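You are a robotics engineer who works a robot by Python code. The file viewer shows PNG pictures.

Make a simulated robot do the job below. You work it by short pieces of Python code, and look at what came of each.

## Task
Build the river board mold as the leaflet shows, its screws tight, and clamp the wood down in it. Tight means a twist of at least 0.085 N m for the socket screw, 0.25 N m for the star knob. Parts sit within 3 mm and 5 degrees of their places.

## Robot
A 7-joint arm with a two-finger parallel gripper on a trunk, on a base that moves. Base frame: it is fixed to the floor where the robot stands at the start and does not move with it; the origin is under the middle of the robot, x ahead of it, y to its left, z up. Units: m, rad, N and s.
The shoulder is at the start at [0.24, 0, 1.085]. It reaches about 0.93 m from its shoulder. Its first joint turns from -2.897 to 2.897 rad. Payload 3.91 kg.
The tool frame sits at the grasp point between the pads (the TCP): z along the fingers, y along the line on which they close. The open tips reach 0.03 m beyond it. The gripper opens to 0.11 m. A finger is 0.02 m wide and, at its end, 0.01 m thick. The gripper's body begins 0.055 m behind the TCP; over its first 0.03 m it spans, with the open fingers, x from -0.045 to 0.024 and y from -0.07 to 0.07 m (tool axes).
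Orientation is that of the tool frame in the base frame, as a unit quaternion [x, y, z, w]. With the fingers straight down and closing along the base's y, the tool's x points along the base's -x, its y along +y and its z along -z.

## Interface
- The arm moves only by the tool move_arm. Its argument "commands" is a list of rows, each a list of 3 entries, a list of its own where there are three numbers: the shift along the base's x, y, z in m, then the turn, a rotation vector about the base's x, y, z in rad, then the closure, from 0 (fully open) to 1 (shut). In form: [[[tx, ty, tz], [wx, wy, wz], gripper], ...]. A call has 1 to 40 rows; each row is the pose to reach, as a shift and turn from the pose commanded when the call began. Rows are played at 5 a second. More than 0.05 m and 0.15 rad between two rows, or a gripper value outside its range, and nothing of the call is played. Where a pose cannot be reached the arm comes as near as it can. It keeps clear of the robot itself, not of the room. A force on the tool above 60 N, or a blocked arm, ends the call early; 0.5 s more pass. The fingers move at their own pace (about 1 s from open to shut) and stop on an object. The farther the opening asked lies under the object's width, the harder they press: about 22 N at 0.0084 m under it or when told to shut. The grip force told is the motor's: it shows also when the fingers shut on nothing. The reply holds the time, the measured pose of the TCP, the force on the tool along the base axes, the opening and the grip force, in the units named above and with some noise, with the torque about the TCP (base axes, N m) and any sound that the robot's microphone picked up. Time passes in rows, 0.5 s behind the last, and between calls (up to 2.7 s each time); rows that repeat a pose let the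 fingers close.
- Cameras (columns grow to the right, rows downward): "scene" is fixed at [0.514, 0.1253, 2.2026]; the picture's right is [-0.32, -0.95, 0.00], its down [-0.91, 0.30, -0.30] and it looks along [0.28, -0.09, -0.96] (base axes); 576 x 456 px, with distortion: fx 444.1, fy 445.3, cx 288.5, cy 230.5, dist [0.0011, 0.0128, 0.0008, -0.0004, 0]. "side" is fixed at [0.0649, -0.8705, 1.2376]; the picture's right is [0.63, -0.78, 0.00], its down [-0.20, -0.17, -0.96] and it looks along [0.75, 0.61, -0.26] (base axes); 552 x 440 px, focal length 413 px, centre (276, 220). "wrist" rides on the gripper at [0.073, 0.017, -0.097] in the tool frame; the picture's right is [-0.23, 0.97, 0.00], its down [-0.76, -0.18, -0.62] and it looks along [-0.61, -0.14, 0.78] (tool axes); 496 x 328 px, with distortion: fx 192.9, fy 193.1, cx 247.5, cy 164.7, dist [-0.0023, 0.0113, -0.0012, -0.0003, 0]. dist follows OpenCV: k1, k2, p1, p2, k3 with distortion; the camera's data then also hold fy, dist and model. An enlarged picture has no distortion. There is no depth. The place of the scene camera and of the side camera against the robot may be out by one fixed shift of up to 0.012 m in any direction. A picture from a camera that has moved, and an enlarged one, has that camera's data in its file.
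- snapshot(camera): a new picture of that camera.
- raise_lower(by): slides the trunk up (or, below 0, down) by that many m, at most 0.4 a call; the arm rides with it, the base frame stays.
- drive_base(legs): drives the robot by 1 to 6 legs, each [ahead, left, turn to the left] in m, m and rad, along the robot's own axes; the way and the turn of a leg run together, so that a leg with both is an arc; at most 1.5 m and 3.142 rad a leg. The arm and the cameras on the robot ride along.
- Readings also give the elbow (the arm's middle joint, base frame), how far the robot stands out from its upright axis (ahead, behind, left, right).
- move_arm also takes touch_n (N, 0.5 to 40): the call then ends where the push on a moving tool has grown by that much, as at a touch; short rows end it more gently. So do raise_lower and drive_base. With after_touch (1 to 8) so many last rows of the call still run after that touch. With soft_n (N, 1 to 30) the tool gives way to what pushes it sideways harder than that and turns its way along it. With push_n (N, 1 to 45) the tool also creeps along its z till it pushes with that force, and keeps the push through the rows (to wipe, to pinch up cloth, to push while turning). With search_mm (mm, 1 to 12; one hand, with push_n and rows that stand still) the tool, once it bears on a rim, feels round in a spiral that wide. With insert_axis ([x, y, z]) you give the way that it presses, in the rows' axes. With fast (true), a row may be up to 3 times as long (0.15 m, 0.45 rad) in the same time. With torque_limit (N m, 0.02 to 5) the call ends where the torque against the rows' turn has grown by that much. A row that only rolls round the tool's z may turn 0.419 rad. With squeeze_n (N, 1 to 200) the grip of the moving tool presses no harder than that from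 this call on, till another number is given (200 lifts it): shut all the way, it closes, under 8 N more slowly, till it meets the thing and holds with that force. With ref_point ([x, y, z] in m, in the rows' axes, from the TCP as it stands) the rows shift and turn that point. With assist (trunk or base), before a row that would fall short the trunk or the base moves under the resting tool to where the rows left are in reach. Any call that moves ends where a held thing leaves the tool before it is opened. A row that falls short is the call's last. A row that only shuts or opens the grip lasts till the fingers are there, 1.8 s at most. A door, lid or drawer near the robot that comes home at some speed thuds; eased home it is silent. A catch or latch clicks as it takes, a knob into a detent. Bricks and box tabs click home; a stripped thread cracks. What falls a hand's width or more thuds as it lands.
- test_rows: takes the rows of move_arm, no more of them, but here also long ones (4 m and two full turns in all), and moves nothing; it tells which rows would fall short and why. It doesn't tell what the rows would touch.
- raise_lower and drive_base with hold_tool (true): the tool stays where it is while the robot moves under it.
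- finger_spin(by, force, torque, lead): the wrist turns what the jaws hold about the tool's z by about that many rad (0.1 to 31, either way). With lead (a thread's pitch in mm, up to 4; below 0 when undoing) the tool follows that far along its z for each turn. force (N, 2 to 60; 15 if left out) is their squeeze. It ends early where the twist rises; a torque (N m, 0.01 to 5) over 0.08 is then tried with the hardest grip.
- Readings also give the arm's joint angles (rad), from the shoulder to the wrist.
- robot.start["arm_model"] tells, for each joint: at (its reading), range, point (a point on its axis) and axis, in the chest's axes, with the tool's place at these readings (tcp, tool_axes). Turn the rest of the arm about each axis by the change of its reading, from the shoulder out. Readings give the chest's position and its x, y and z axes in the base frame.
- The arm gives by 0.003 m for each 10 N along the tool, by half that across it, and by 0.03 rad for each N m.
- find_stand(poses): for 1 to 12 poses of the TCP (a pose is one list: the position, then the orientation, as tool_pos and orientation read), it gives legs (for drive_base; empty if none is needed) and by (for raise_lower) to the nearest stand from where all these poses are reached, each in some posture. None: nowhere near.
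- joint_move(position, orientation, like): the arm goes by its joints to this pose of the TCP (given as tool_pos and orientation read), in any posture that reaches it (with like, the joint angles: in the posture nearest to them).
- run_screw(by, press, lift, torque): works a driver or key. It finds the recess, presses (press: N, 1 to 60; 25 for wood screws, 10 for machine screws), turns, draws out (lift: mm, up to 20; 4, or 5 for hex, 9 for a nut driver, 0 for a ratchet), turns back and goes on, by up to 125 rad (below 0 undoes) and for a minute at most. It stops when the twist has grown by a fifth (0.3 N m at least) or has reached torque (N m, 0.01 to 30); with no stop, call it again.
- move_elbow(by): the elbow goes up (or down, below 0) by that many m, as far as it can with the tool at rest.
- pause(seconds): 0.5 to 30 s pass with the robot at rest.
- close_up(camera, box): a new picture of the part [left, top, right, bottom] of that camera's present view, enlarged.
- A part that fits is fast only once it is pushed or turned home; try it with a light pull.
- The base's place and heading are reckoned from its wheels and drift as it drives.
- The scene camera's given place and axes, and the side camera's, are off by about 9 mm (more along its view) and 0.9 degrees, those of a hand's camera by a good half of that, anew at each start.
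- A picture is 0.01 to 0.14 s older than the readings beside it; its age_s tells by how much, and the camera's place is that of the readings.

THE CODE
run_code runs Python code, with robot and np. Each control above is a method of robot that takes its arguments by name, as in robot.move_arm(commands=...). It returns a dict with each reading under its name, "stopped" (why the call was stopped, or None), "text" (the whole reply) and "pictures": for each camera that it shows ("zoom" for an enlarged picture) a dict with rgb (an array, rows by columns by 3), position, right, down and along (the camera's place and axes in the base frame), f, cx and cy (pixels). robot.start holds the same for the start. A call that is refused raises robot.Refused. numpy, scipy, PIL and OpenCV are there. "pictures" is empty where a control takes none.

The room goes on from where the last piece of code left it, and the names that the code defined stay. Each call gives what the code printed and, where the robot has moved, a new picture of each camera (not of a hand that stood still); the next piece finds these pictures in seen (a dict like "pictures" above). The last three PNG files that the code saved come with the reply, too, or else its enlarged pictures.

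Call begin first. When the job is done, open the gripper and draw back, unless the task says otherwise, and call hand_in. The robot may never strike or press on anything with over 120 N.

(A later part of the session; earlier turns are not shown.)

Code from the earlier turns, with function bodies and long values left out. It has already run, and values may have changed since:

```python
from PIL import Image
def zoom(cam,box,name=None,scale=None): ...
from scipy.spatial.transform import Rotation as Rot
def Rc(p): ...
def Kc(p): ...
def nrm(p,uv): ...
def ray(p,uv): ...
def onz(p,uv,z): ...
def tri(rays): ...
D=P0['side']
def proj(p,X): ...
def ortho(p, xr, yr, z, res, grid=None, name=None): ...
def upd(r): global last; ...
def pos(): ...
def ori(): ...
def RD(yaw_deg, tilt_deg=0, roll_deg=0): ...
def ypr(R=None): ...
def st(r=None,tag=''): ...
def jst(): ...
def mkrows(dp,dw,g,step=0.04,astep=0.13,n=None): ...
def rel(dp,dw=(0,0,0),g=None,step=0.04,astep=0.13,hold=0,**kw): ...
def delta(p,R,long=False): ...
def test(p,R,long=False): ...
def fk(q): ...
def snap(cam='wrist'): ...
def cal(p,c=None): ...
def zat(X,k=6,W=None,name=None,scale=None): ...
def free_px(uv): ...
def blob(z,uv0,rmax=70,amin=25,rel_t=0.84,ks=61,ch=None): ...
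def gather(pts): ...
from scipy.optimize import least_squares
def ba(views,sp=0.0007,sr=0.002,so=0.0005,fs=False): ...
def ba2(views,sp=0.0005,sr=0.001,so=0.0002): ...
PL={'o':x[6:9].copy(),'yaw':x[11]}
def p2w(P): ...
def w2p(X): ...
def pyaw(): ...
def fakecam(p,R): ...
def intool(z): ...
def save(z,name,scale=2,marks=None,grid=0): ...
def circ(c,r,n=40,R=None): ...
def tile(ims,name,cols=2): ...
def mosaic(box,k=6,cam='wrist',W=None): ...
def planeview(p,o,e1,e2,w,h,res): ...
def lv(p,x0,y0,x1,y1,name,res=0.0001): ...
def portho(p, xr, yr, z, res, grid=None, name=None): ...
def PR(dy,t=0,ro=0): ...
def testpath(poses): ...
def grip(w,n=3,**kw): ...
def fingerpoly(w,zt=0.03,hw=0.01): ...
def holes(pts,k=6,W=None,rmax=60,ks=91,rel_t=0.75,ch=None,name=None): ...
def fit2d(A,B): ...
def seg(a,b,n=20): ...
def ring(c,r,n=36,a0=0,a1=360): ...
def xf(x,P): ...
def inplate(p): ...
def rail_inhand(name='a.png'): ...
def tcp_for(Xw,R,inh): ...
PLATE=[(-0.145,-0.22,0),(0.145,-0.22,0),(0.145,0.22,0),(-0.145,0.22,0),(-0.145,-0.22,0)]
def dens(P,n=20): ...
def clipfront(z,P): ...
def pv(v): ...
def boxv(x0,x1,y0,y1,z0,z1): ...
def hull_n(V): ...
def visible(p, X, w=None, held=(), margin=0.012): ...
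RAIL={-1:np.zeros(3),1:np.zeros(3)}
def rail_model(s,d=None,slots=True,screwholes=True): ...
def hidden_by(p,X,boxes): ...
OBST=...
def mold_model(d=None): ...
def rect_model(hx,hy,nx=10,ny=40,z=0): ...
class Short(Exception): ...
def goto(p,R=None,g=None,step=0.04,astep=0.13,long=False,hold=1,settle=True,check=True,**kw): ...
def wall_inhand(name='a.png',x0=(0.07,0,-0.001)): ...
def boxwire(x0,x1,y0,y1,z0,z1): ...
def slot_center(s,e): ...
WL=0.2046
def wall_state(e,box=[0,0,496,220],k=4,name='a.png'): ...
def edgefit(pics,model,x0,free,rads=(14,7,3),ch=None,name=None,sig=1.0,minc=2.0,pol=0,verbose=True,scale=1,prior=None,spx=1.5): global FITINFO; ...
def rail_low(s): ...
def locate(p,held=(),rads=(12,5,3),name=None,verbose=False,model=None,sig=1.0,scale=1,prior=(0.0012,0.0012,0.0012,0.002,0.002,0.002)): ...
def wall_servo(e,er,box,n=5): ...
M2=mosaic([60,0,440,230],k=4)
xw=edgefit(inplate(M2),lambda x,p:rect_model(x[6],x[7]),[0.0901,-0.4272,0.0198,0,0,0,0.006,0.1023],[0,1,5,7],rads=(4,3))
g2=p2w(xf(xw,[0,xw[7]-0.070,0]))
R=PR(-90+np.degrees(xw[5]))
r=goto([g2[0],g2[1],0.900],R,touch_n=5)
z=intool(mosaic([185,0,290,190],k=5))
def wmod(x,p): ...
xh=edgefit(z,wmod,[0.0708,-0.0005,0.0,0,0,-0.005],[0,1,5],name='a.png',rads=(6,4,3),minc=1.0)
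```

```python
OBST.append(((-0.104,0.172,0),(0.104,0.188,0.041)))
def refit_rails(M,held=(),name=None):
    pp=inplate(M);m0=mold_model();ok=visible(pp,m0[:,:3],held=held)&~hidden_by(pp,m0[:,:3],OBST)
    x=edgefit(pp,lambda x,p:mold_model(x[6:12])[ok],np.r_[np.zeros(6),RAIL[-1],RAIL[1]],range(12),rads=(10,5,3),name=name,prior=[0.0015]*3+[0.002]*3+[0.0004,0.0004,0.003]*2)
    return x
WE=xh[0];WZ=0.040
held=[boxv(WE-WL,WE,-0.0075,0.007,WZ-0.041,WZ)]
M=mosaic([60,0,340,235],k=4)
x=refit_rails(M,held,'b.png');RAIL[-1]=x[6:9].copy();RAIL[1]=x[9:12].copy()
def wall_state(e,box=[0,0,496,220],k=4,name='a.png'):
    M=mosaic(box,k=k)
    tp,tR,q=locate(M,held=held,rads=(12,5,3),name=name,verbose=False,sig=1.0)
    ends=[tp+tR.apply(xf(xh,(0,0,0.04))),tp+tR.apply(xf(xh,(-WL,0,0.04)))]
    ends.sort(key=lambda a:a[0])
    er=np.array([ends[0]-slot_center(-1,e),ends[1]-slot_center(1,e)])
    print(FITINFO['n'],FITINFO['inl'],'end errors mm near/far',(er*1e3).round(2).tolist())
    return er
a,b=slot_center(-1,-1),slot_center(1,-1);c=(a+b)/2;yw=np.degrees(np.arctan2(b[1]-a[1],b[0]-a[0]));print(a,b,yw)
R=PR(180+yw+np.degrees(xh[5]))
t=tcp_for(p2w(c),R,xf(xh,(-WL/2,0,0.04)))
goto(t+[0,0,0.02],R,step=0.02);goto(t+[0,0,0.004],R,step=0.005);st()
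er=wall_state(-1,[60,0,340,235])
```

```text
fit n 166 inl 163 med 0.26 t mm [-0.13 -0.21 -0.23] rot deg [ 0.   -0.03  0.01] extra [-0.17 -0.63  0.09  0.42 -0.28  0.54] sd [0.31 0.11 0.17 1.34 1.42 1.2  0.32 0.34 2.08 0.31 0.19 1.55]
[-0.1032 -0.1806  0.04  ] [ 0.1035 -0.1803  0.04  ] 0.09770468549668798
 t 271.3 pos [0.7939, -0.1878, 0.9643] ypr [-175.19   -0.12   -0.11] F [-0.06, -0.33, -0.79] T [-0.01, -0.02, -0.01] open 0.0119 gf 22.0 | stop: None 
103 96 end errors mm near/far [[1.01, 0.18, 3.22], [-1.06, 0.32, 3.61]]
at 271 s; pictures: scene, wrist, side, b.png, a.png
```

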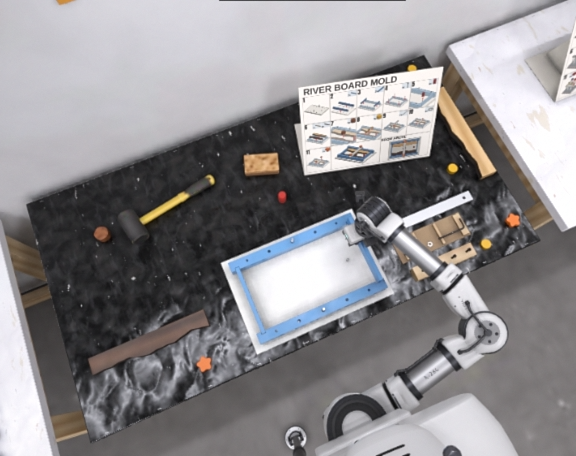

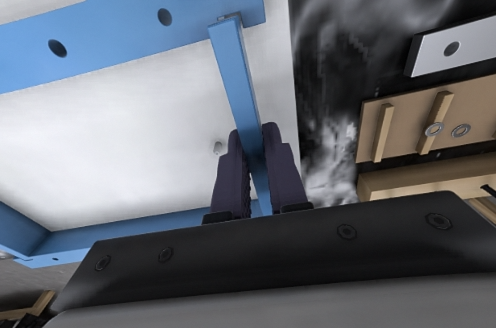

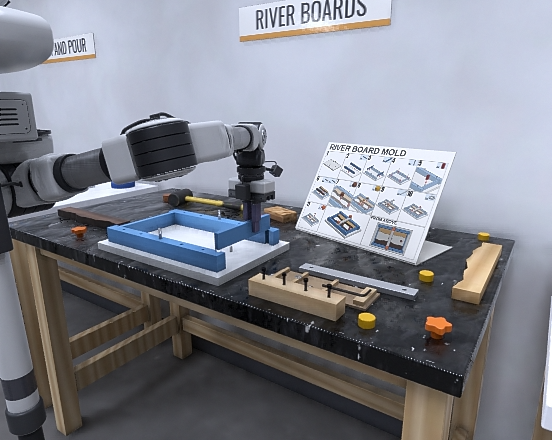

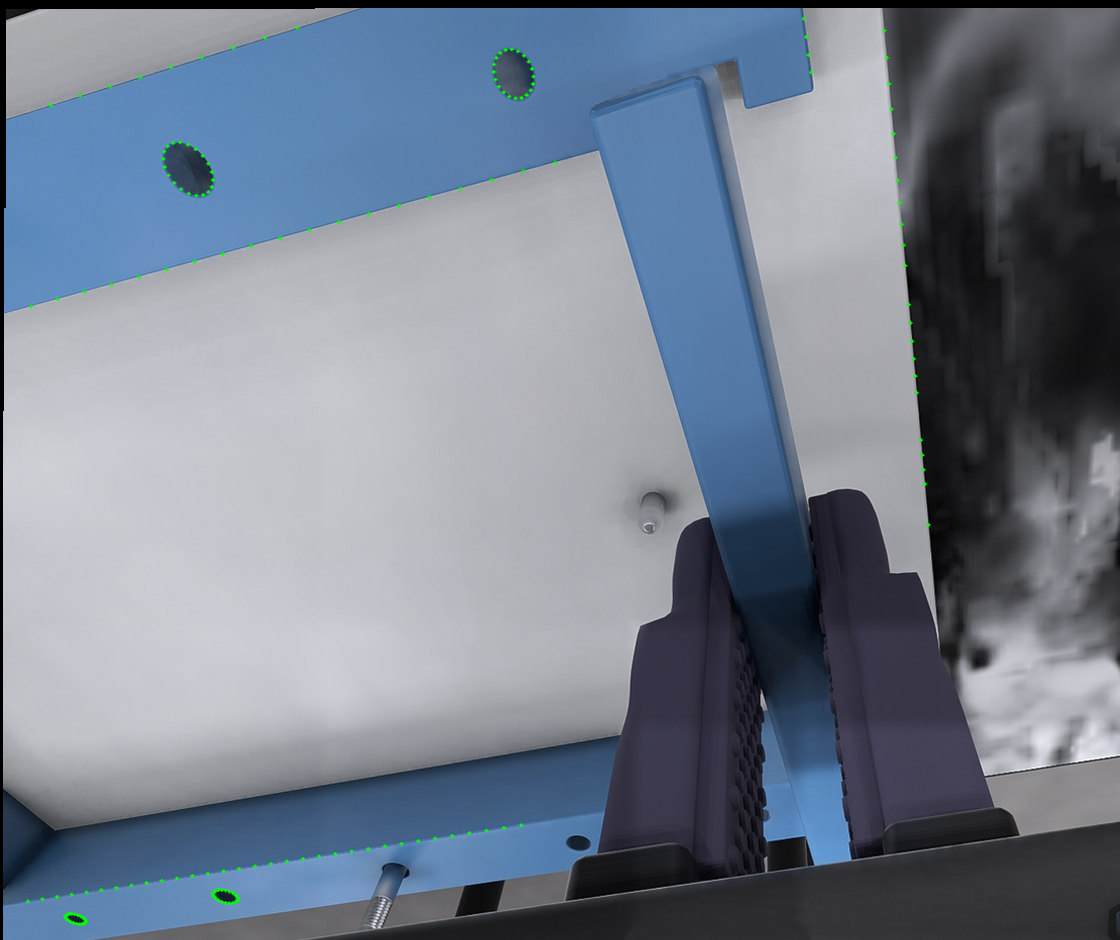

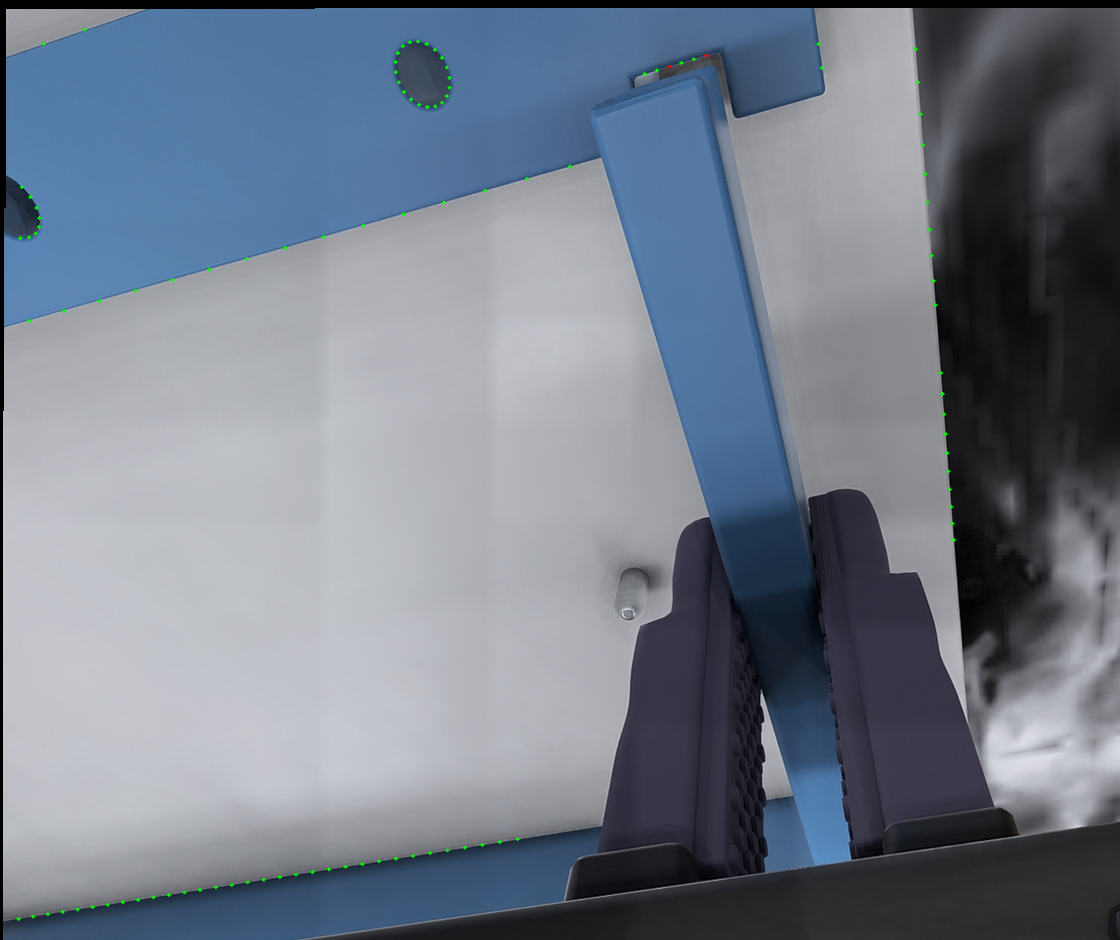

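```python
r=rel(pv((0,-0.0001,-0.011)),step=0.001,touch_n=3.5);st();upd(robot.pause(seconds=0.5));st()
if not r['stopped']:
    r=rel((0,0,-0.036),step=0.002,touch_n=6);st();upd(robot.pause(seconds=0.5));st()
print('wall bottom above plate',w2p(pos())[2]-WZ)
zoom('side',[185,200,295,288],'b.png',1.8);
```

```text
t 274.2 pos [0.7928, -0.188, 0.9543] ypr [-175.19   -0.12   -0.11] F [0.3, -0.5, -0.6] T [0.02, -0.09, 0.0] open 0.0119 gf 22.2 | stop: None 
 t 274.7 pos [0.7928, -0.1881, 0.954] ypr [-175.19   -0.12   -0.11] F [0.05, -0.28, -0.73] T [-0.03, -0.02, -0.03] open 0.0119 gf 22.3 | stop: None 
 t 279.2 pos [0.7922, -0.1874, 0.9217] ypr [-175.19   -0.     -0.11] F [0.1, 0.2, 0.3] T [-0.01, -0.11, -0.01] open 0.0119 gf 22.0 | stop: stopped in row 18: the force on the tool changed by as much as was asked; the commanded pose now lies on the row's line, as far along as the tool got 
 t 279.7 pos [0.7923, -0.1874, 0.9217] ypr [-175.19   -0.     -0.11] F [0.14, 0.09, 0.17] T [-0.01, 0.15, 0.01] open 0.0119 gf 22.1 | stop: None 
wall bottom above plate 0.0007282772179448074
at 280 s; pictures: scene, wrist, side, b.png
```

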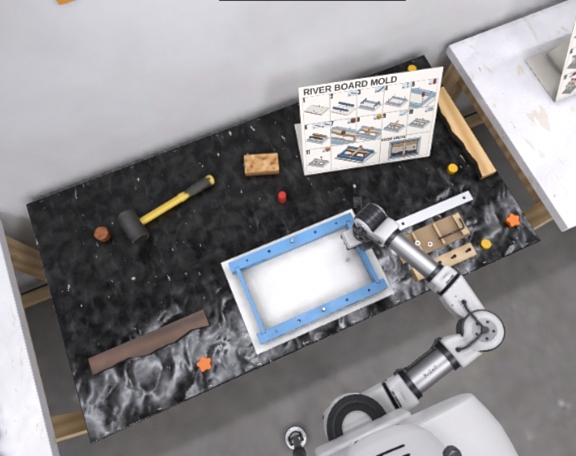

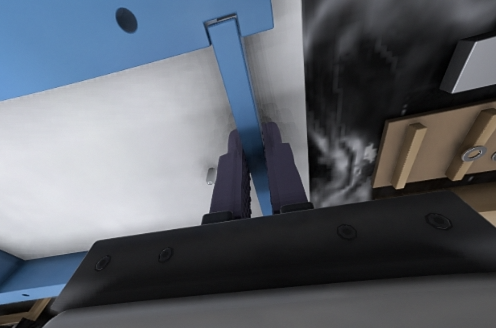

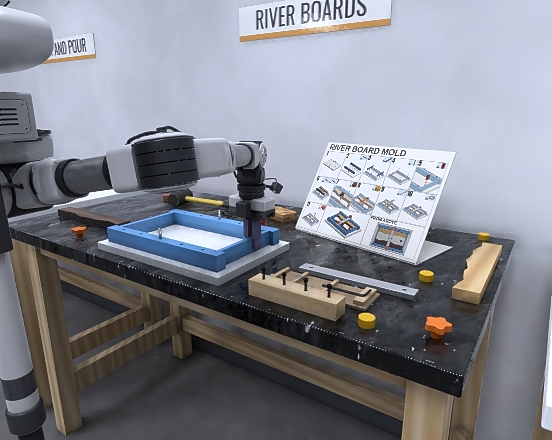

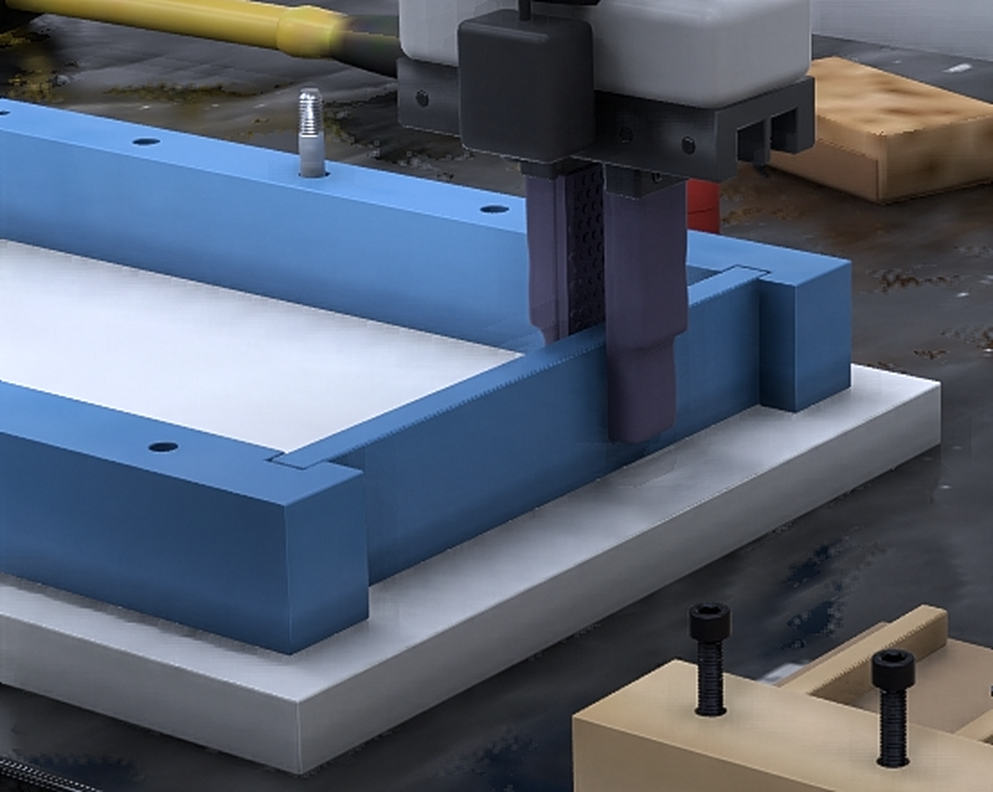

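```python
grip(0.036);rel((0,0,0.04),step=0.01);rel((0,0,0.08));
OBST.append(((-0.104,-0.188,0),(0.104,-0.172,0.041)))
goto(p2w((-0.10,-0.33,0.13)),PR(-90),g=1-0.07/0.11);st();jst()
SA=mosaic([190,20,330,215],k=6)
goto(p2w((-0.14,-0.385,0.125)),PR(0),g=0.0);st();jst()
SB=mosaic([110,40,380,170],k=5)
Image.fromarray(SA['rgb']).save('a.png');Image.fromarray(SB['rgb']).save('b.png')
```

```text
t 286.7 pos [0.6763, -0.3484, 1.0104] ypr [-84.97  -0.15   0.33] F [0.29, -0.15, -0.09] T [-0.01, 0.01, -0.01] open 0.0698 gf 0.1 | stop: None 
q [1.861, 1.716, -1.361, 1.792, -1.379, 1.737, -1.613] elbow [0.3214, -0.3298, 1.1482] base [0.1231, 0.0062, 0.079] trunk [-0.603, 0.08]
Traceback (most recent call last):
  File "code53", line 6, in <module>
    goto(p2w((-0.14,-0.385,0.125)),PR(0),g=0.0);st();jst()
    ~~~~^^^^^^^^^^^^^^^^^^^^^^^^^^^^^^^^^^^^^^^
  File "code41", line 7, in goto
    if 'every row' not in t: raise Short(t)
                             ^^^^^^^^^^^^^^
Short: would fall short: row 11, 12, 13 (row 11: joint 7 at its end (1 is at the shoulder); short by 0.003 m and 0.052 rad; another posture of the arm reaches the last pose; with assist the robot looks for a place from which the rows are in reach)
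at 287 s; pictures: scene, wrist, side, 824_zoom.png, 825_zoom.png, 826_zoom.png
```

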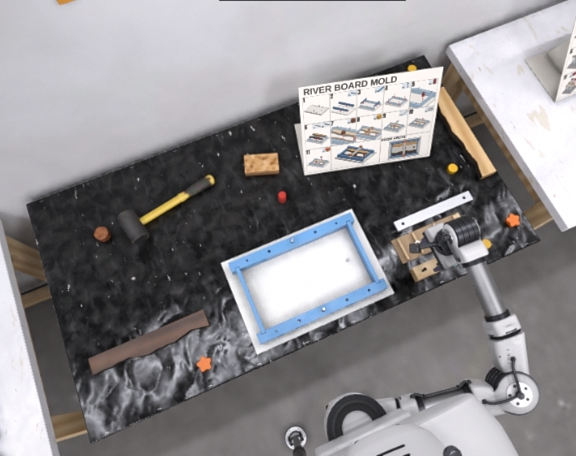

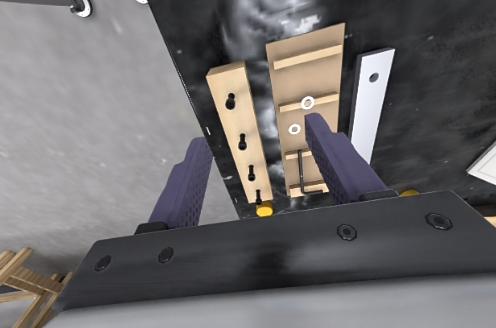

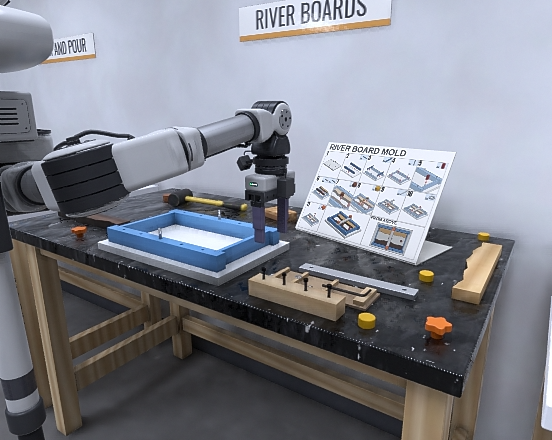

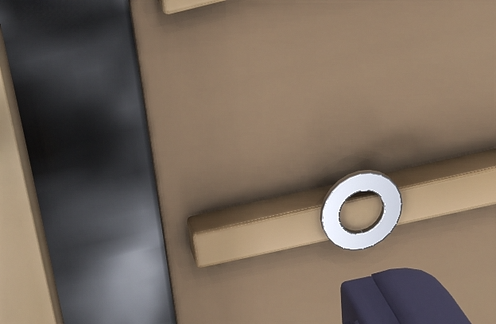

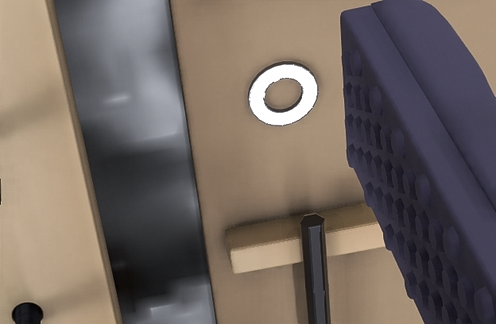

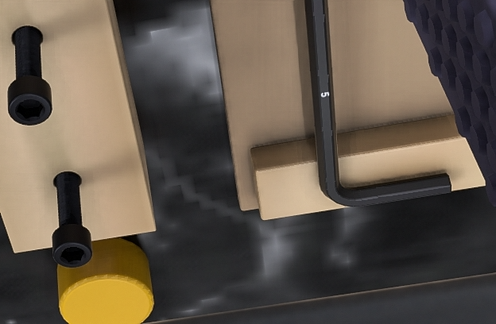

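```python
goto(p2w((-0.09,-0.385,0.125)),PR(-179),g=0.0);st();jst()
SB=mosaic([110,40,380,170],k=5)
def bright(z,g=0.6):
    q=dict(z);q['rgb']=(255*(z['rgb']/255.)**g).astype(np.uint8);return q
Image.fromarray(bright(SA)['rgb']).save('a.png');Image.fromarray(bright(SB)['rgb']).save('b.png')
```

```text
t 290.3 pos [0.6903, -0.4022, 1.005] ypr [-174.04   -0.01   -0.23] F [-0.26, 0.05, -0.02] T [-0.03, 0.02, 0.0] open 0.1095 gf 0.1 | stop: None 
q [1.813, 1.799, -1.482, 1.595, -1.335, 1.651, -0.22] elbow [0.3413, -0.325, 1.1719] base [0.1231, 0.0062, 0.079] trunk [-0.603, 0.08]
at 290 s; pictures: scene, wrist, side, a.png, b.png
```

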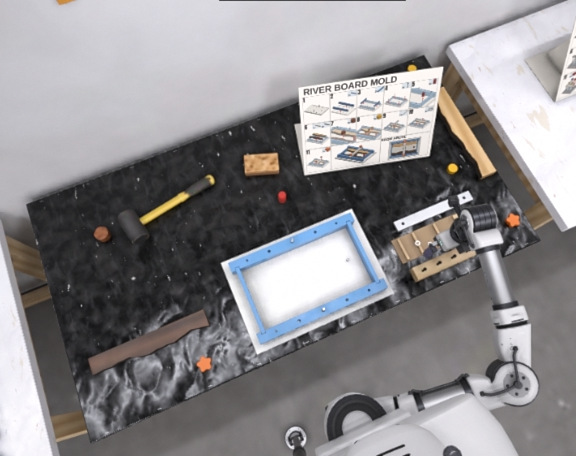

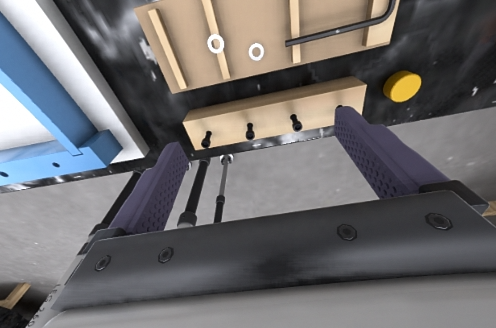

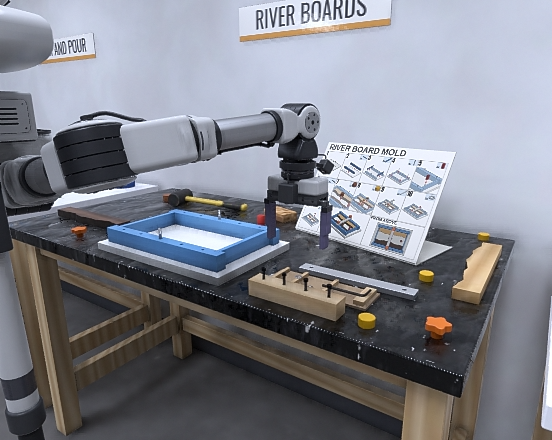

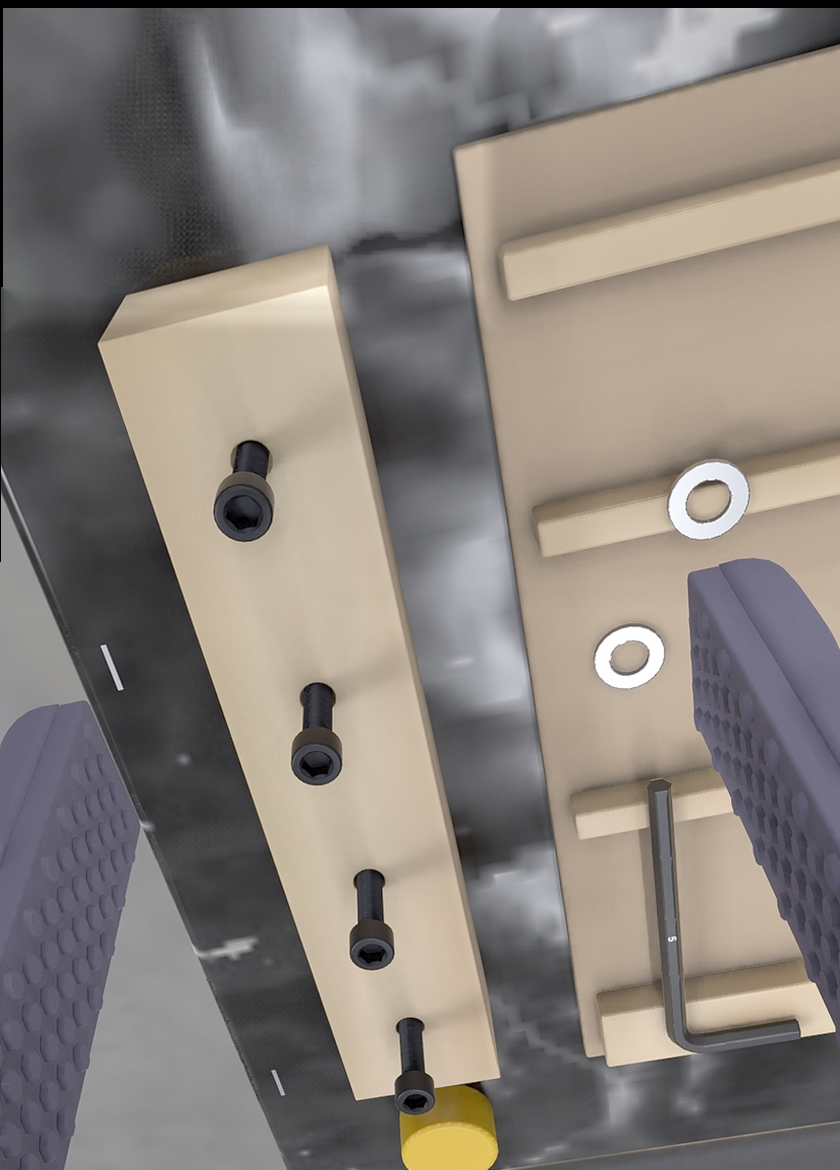

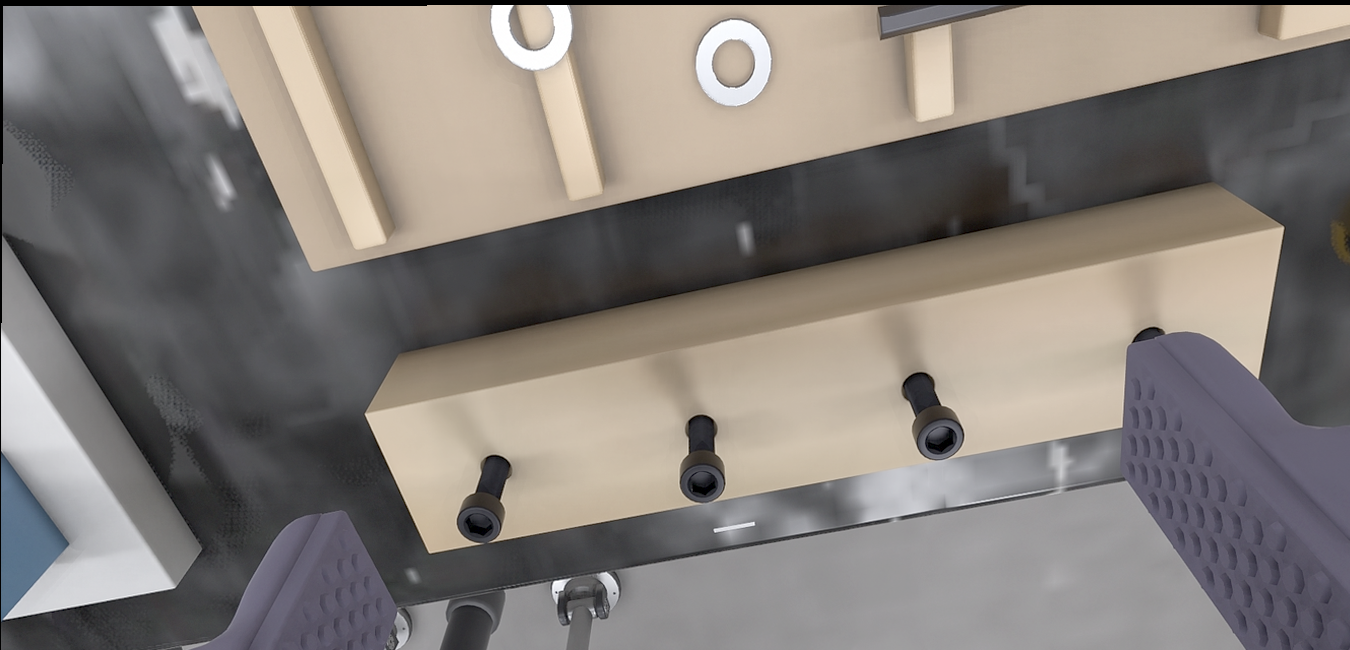

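```python
A_,B_=inplate(SA),inplate(SB)
for n,a,b in [('s1',(242,514),(479,523)),('s2',(316,764),(702,483)),('s3',(372,952),(940,438)),('blk corner +X+Y',(329,286),(366,413)),('blk -X+Y',(99,343),(430,553)),('blk +X-Y',(498,1078),(1283,227)),('washer flat',(629,656),(734,62)),('washer ridge',(709,501),(531,27)),('tray corner',(455,150),(314,271))]:
    X,e_=tri([ray(A_,a),ray(B_,b)]);print(n,(X*1e3).round(1),np.round(np.array(e_)*1e3,2))
print(onz(A_,(415,1100),0.040))
```

```text
s1 [-119.6 -324.7   39.2] [0.22 0.22]
s2 [-119.6 -374.3   39.3] [0.07 0.07]
s3 [-119.6 -424.3   38.8] [0. 0.]
blk corner +X+Y [ -99.5 -300.1   15.1] [0.12 0.12]
blk -X+Y [-139.1 -299.9   15. ] [0.17 0.17]
blk +X-Y [-100.2 -499.2   14.1] [0.23 0.23]
washer flat [ -52.3 -395.3  -12.6] [0.06 0.06]
washer ridge [ -36.4 -357.7   -0.8] [0.11 0.11]
tray corner [ -74.5 -289.9  -13.9] [0.07 0.07]
[-0.1194 -0.4726  0.04  ]
at 290 s; pictures: none, as the robot has not moved
```

```python
SC=[np.array([-0.1195,-0.3245-0.05*i,0.039]) for i in range(4)]
def cyl_sil(cam,r,z0,z1,n=15):
    # silhouette lines of a cylinder about the object's z, seen from cam (object frame)
    d=np.hypot(cam[0],cam[1]);a=np.arctan2(cam[1],cam[0]);b=np.arccos(min(r/d,1))
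    return np.r_[seg((r*np.cos(a+b),r*np.sin(a+b),z0),(r*np.cos(a+b),r*np.sin(a+b),z1),n),seg((r*np.cos(a-b),r*np.sin(a-b),z0),(r*np.cos(a-b),r*np.sin(a-b),z1),n)],np.degrees(a),np.degrees(b)
def camobj(x,p): return Rot.from_euler('xyz',x[3:6]).inv().apply(p['position']-x[:3])
def cyl_model(x,p,r,ztop,zbot,n=16,ch=0.0):
    # outline of a cylinder whose top (nearer the camera) is at ztop
    s,a,b=cyl_sil(camobj(x,p),r,ztop+(zbot-ztop)*0.2,zbot-(zbot-ztop)*0.1,max(3,n//3));sg=np.sign(zbot-ztop)
    return np.r_[s,ring((0,0,ztop+sg*ch/2),r-ch/2*0.6,n,a+b+5,a+360-b-5),ring((0,0,zbot-sg*ch/2),r-ch/2*0.6,n,a-b+5,a+b-5)]
def head_state(X,name='a.png',zf=True):
    z=zat(p2w(X),6);x=edgefit(inplate(z),lambda x,p:np.r_[cyl_model(x,p,0.005,0,-0.006,24,0.0004)[:16+24]],np.r_[X,0,0,0],[0,1],rads=(16,6,3),name=name,scale=2,ch=lambda g:np.sqrt(g[...,0]+1)*12,verbose=False)
    return x,z
grip(0.03)
R=PR(-179)
goto(p2w(SC[0]+(0,0,0.06)),R);goto(p2w(SC[0]+(0,0,0.034)),R,step=0.01);st()
x,z=head_state(SC[0]);print(FITINFO,x[:3]*1e3,'head in tool',ori().inv().apply(p2w(x[:3])-pos())*1e3)
```

```text
t 294.8 pos [0.6542, -0.3432, 0.9549] ypr [-174.04   -0.11    0.12] F [-0.28, 0.31, 0.1] T [0.02, 0.0, 0.03] open 0.03 gf 0.1 | stop: None 
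{'n': 38, 'inl': 25, 'sd': array([0.0001, 0.0001])} [-118.4922 -323.5824   39.    ] head in tool [ 1.9079 -0.0667 34.9319]
at 295 s; pictures: scene, wrist, side, a.png
```

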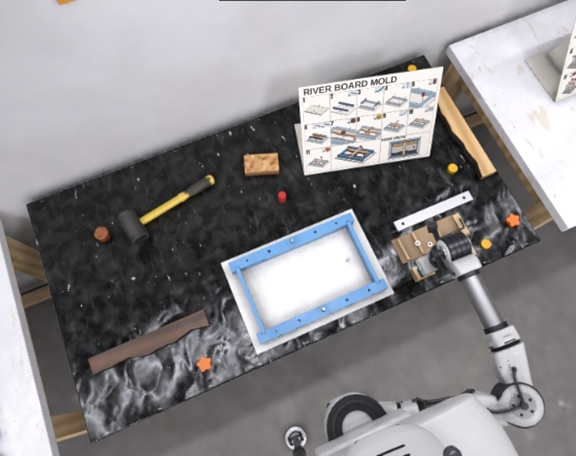

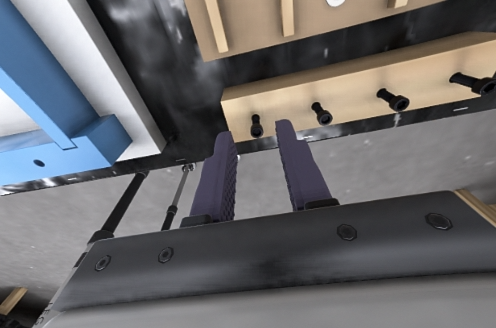

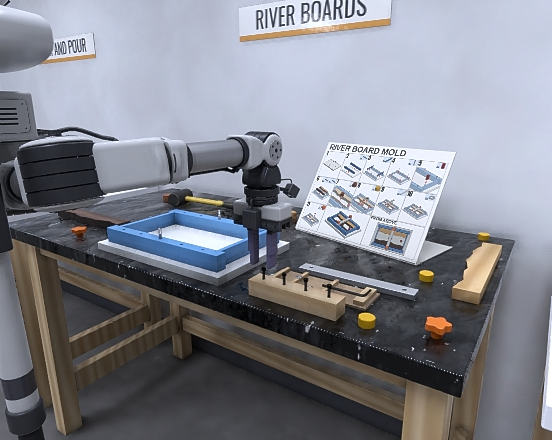

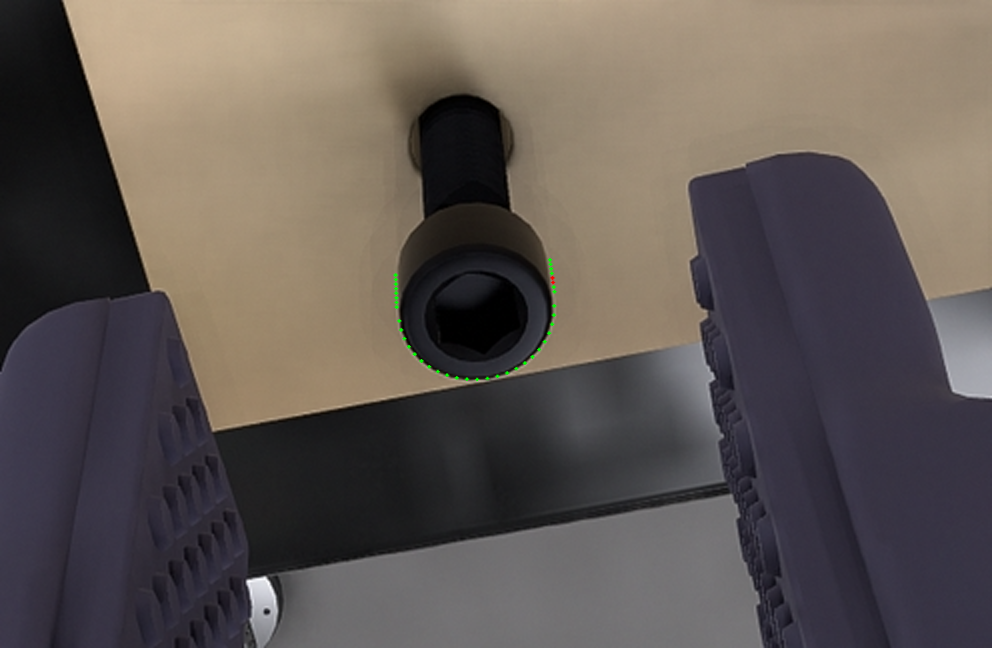

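```python
rel(ori().apply((0.0013,0,0))+(0,0,-0.0125),step=0.004,touch_n=3);st()
grip(0.0,4);st()
zat(pos()+ori().apply((0,0,0.03)),6,name='b.png',scale=2)
rel((0,0,0.045),step=0.005,touch_n=6);st()
rel((0,0,0.04));upd(robot.pause(seconds=0.5));st()
goto(p2w((0.02,-0.10,0.16)),PR(-179));st();jst()
z=zat(pos()+ori().apply((0,0,0.045)),5);zt=intool(z)
save(bright(zt),'a.png',2,[circ((0,0,0.023),0.005),circ((0,0,0.029),0.005),circ((0,0,0.079),0.003)]);
```

```text
t 296.0 pos [0.6544, -0.3435, 0.9417] ypr [-174.04    0.01    0.11] F [0.3, 0.1, 0.6] T [0.0, 0.02, 0.02] open 0.03 gf 0.0 | stop: None 
 t 297.6 pos [0.6543, -0.3435, 0.9417] ypr [-174.04    0.01    0.11] F [0.27, 0.06, 0.01] T [0.03, 0.04, -0.01] open 0.0084 gf 21.8 | stop: None 
 t 299.8 pos [0.6539, -0.3428, 0.9858] ypr [-174.04    0.01    0.11] F [-0.2, 0.8, 0.2] T [0.04, 0.02, 0.01] open 0.0084 gf 21.8 | stop: None 
 t 301.0 pos [0.6547, -0.3431, 1.0269] ypr [-174.04    0.01    0.11] F [-0.01, 0.05, -0.2] T [0.01, -0.02, 0.03] open 0.0084 gf 22.5 | stop: None 
 t 303.6 pos [0.7736, -0.1067, 1.04] ypr [-174.04    0.01    0.11] F [0.02, 0.25, 0.01] T [0.0, 0.01, 0.03] open 0.0084 gf 21.6 | stop: None 
q [1.436, 1.929, -1.384, 1.953, -1.169, 1.6, 0.534] elbow [0.4656, -0.2943, 1.2174] base [0.1231, 0.0062, 0.079] trunk [-0.603, 0.08]
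at 304 s; pictures: scene, wrist, side, b.png, a.png
```

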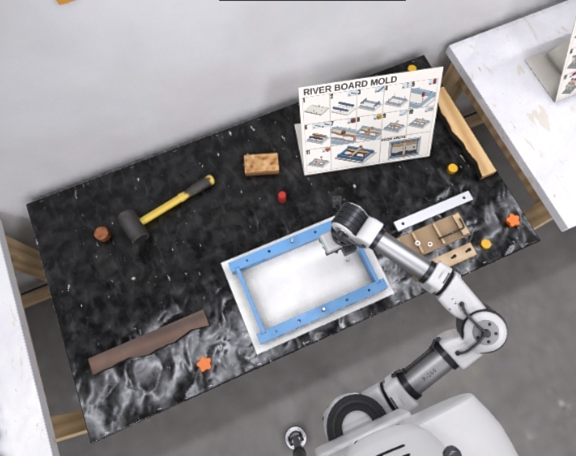

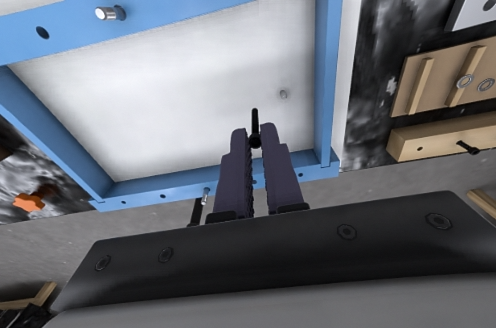

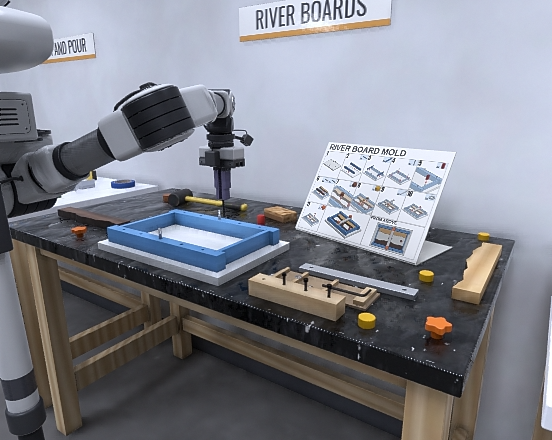

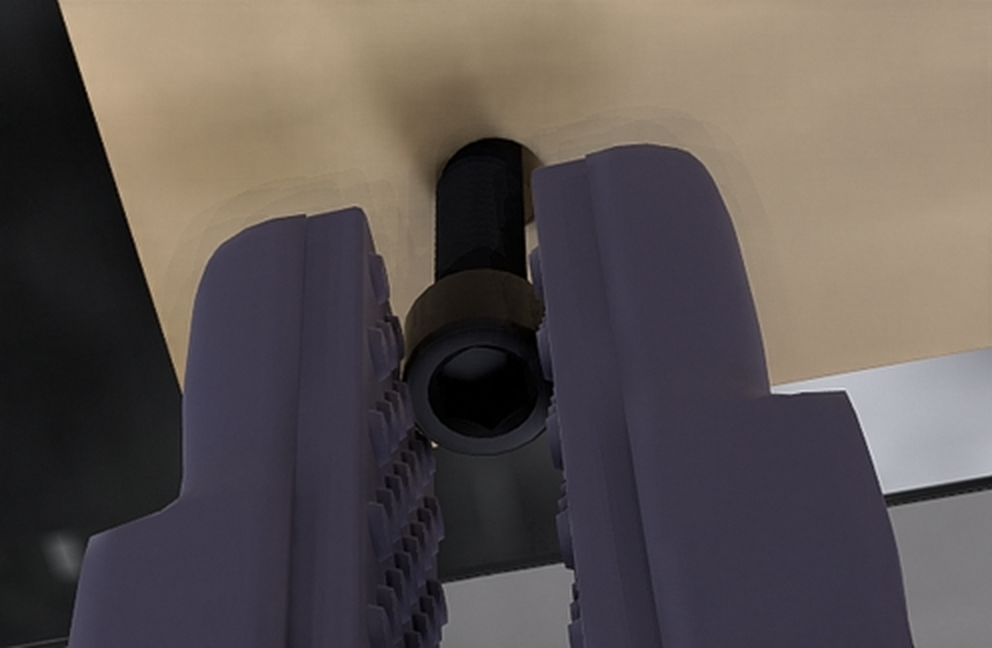

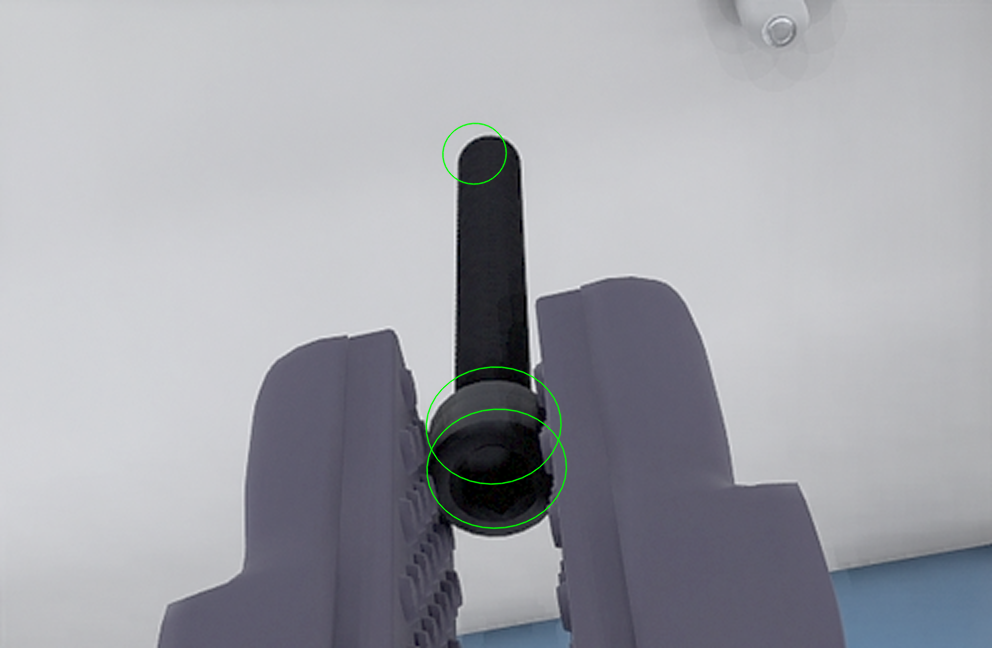

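```python
SM=mosaic([90,185,300,290],k=6,cam='side')
BOXW=lambda lo,hi:[[(lo[0],lo[1],hi[2]),(hi[0],lo[1],hi[2]),(hi[0],hi[1],hi[2]),(lo[0],hi[1],hi[2]),(lo[0],lo[1],hi[2])]]
save(inplate(SM),'a.png',1,[PLATE]+BOXW((-0.125,-0.2,0),(-0.095,0.2,0.04))+BOXW((0.095,-0.2,0),(0.125,0.2,0.04)));
```

```text
at 304 s; pictures: a.png
```

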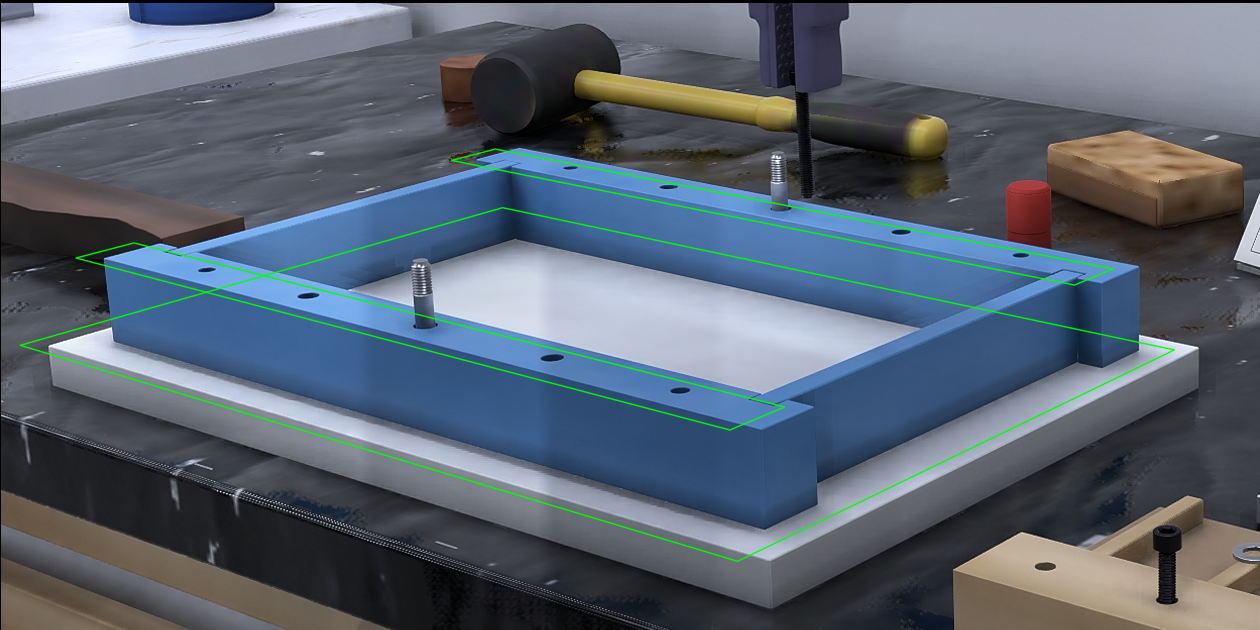

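```python
pts=[((-0.145,0.22,0),(49,347)),((-0.145,-0.22,0),(771,559)),((0.145,-0.22,0),(1199,347)),((-0.125,0.2,0.04),(105,258)),((-0.125,-0.2,0.04),(764,429)),((0.125,-0.2,0.04),(1140,267)),((0.125,0.2,0.04),(520,148)),((-0.11,-0.145,0.04),(680,390)),((-0.11,0.145,0.04),(206,270)),((0.11,-0.145,0.04),(1020,255)),((0.11,0.145,0.04),(570,167.5)),((-0.145,-0.22,-0.02),(773,608))]
pp=inplate(SM)
def camfix(pp,x):
    q=dict(pp);R=Rot.from_rotvec(x[3:]).as_matrix()@Rot.from_matrix(Rc(pp)).as_matrix()
    q.update(position=pp['position']+x[:3],right=R[:,0],down=R[:,1],along=R[:,2]);return q
s=least_squares(lambda x:np.r_[(proj(camfix(pp,x),[a for a,b in pts])-[b for a,b in pts]).ravel(),x[:3]/0.015],np.zeros(6),x_scale=1e-3)
print(s.x,abs(s.fun).max());q=camfix(pp,s.x)
m0=mold_model();ok=~hidden_by(q,m0[:,:3],OBST)&~((np.abs(m0[:,1])>0.17)&(np.abs(m0[:,1])<0.19)&(m0[:,2]>0.03)&(np.abs(m0[:,0])<0.105))
m=np.r_[m0[ok],seg((-0.125,-0.195,0),(-0.125,0.195,0),40),seg((-0.145,-0.21,-0.02),(-0.145,0.21,-0.02),30)]
x=edgefit(q,m,np.zeros(6),range(6),rads=(3,2,2),name='a.png')
Rx=Rot.from_euler('xyz',x[3:6]);cR=Rx.inv().as_matrix()@Rc(q)
SIDE=dict(position=Rx.inv().apply(q['position']-x[:3]),right=cR[:,0],down=cR[:,1],along=cR[:,2]);print(SIDE,pp['position'])
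def sidep(z):
    q=dict(z);q.update(SIDE);return q
Dp=sidep(D)
def sidez(Xp,k=6):
    u,v=proj(Dp,Xp)[0];w,h=552/k,440/k
    l=min(max(u-w/2,0),552-w);t=min(max(v-h/2,0),440-h)
    return sidep(robot.close_up(camera='side',box=[int(round(l)),int(round(t)),int(round(l+w)),int(round(t+h))])['pictures']['zoom'])
def toframe(p,o,R):
    q=dict(p);q['position']=R.inv().apply(p['position']-o)
    for k in ('right','down','along'): q[k]=R.inv().apply(p[k])
    return q
def toolp(): return w2p(pos()),Rot.from_euler('z',-PL['yaw'])*ori()
tp,tR=toolp()
zs=toframe(sidez(tp+tR.apply((0,0,0.045))),tp,tR)
save(bright(zs),'b.png',2,[circ((0,0,0.022),0.005),circ((0,0,0.028),0.005),circ((0,0,0.078),0.003)]+fingerpoly(0.0084));
```

```text
[-0.0074  0.0071  0.0011  0.0022  0.0029  0.0007] 2.252442785988137
fit n 578 inl 571 med 0.26 t mm [-2.27 -1.38  0.92] rot deg [ 0.06 -0.01 -0.05] extra [] sd [0.47 0.48 0.21 0.39 0.41 0.77]
{'position': array([-0.7575, -0.7898,  0.3577]), 'right': array([ 0.5621, -0.8271, -0.0027]), 'down': array([-0.2213, -0.1473, -0.964 ]), 'along': array([ 0.7969,  0.5424, -0.2658])} [-0.7531 -0.798   0.3566]
at 304 s; pictures: a.png, b.png
```

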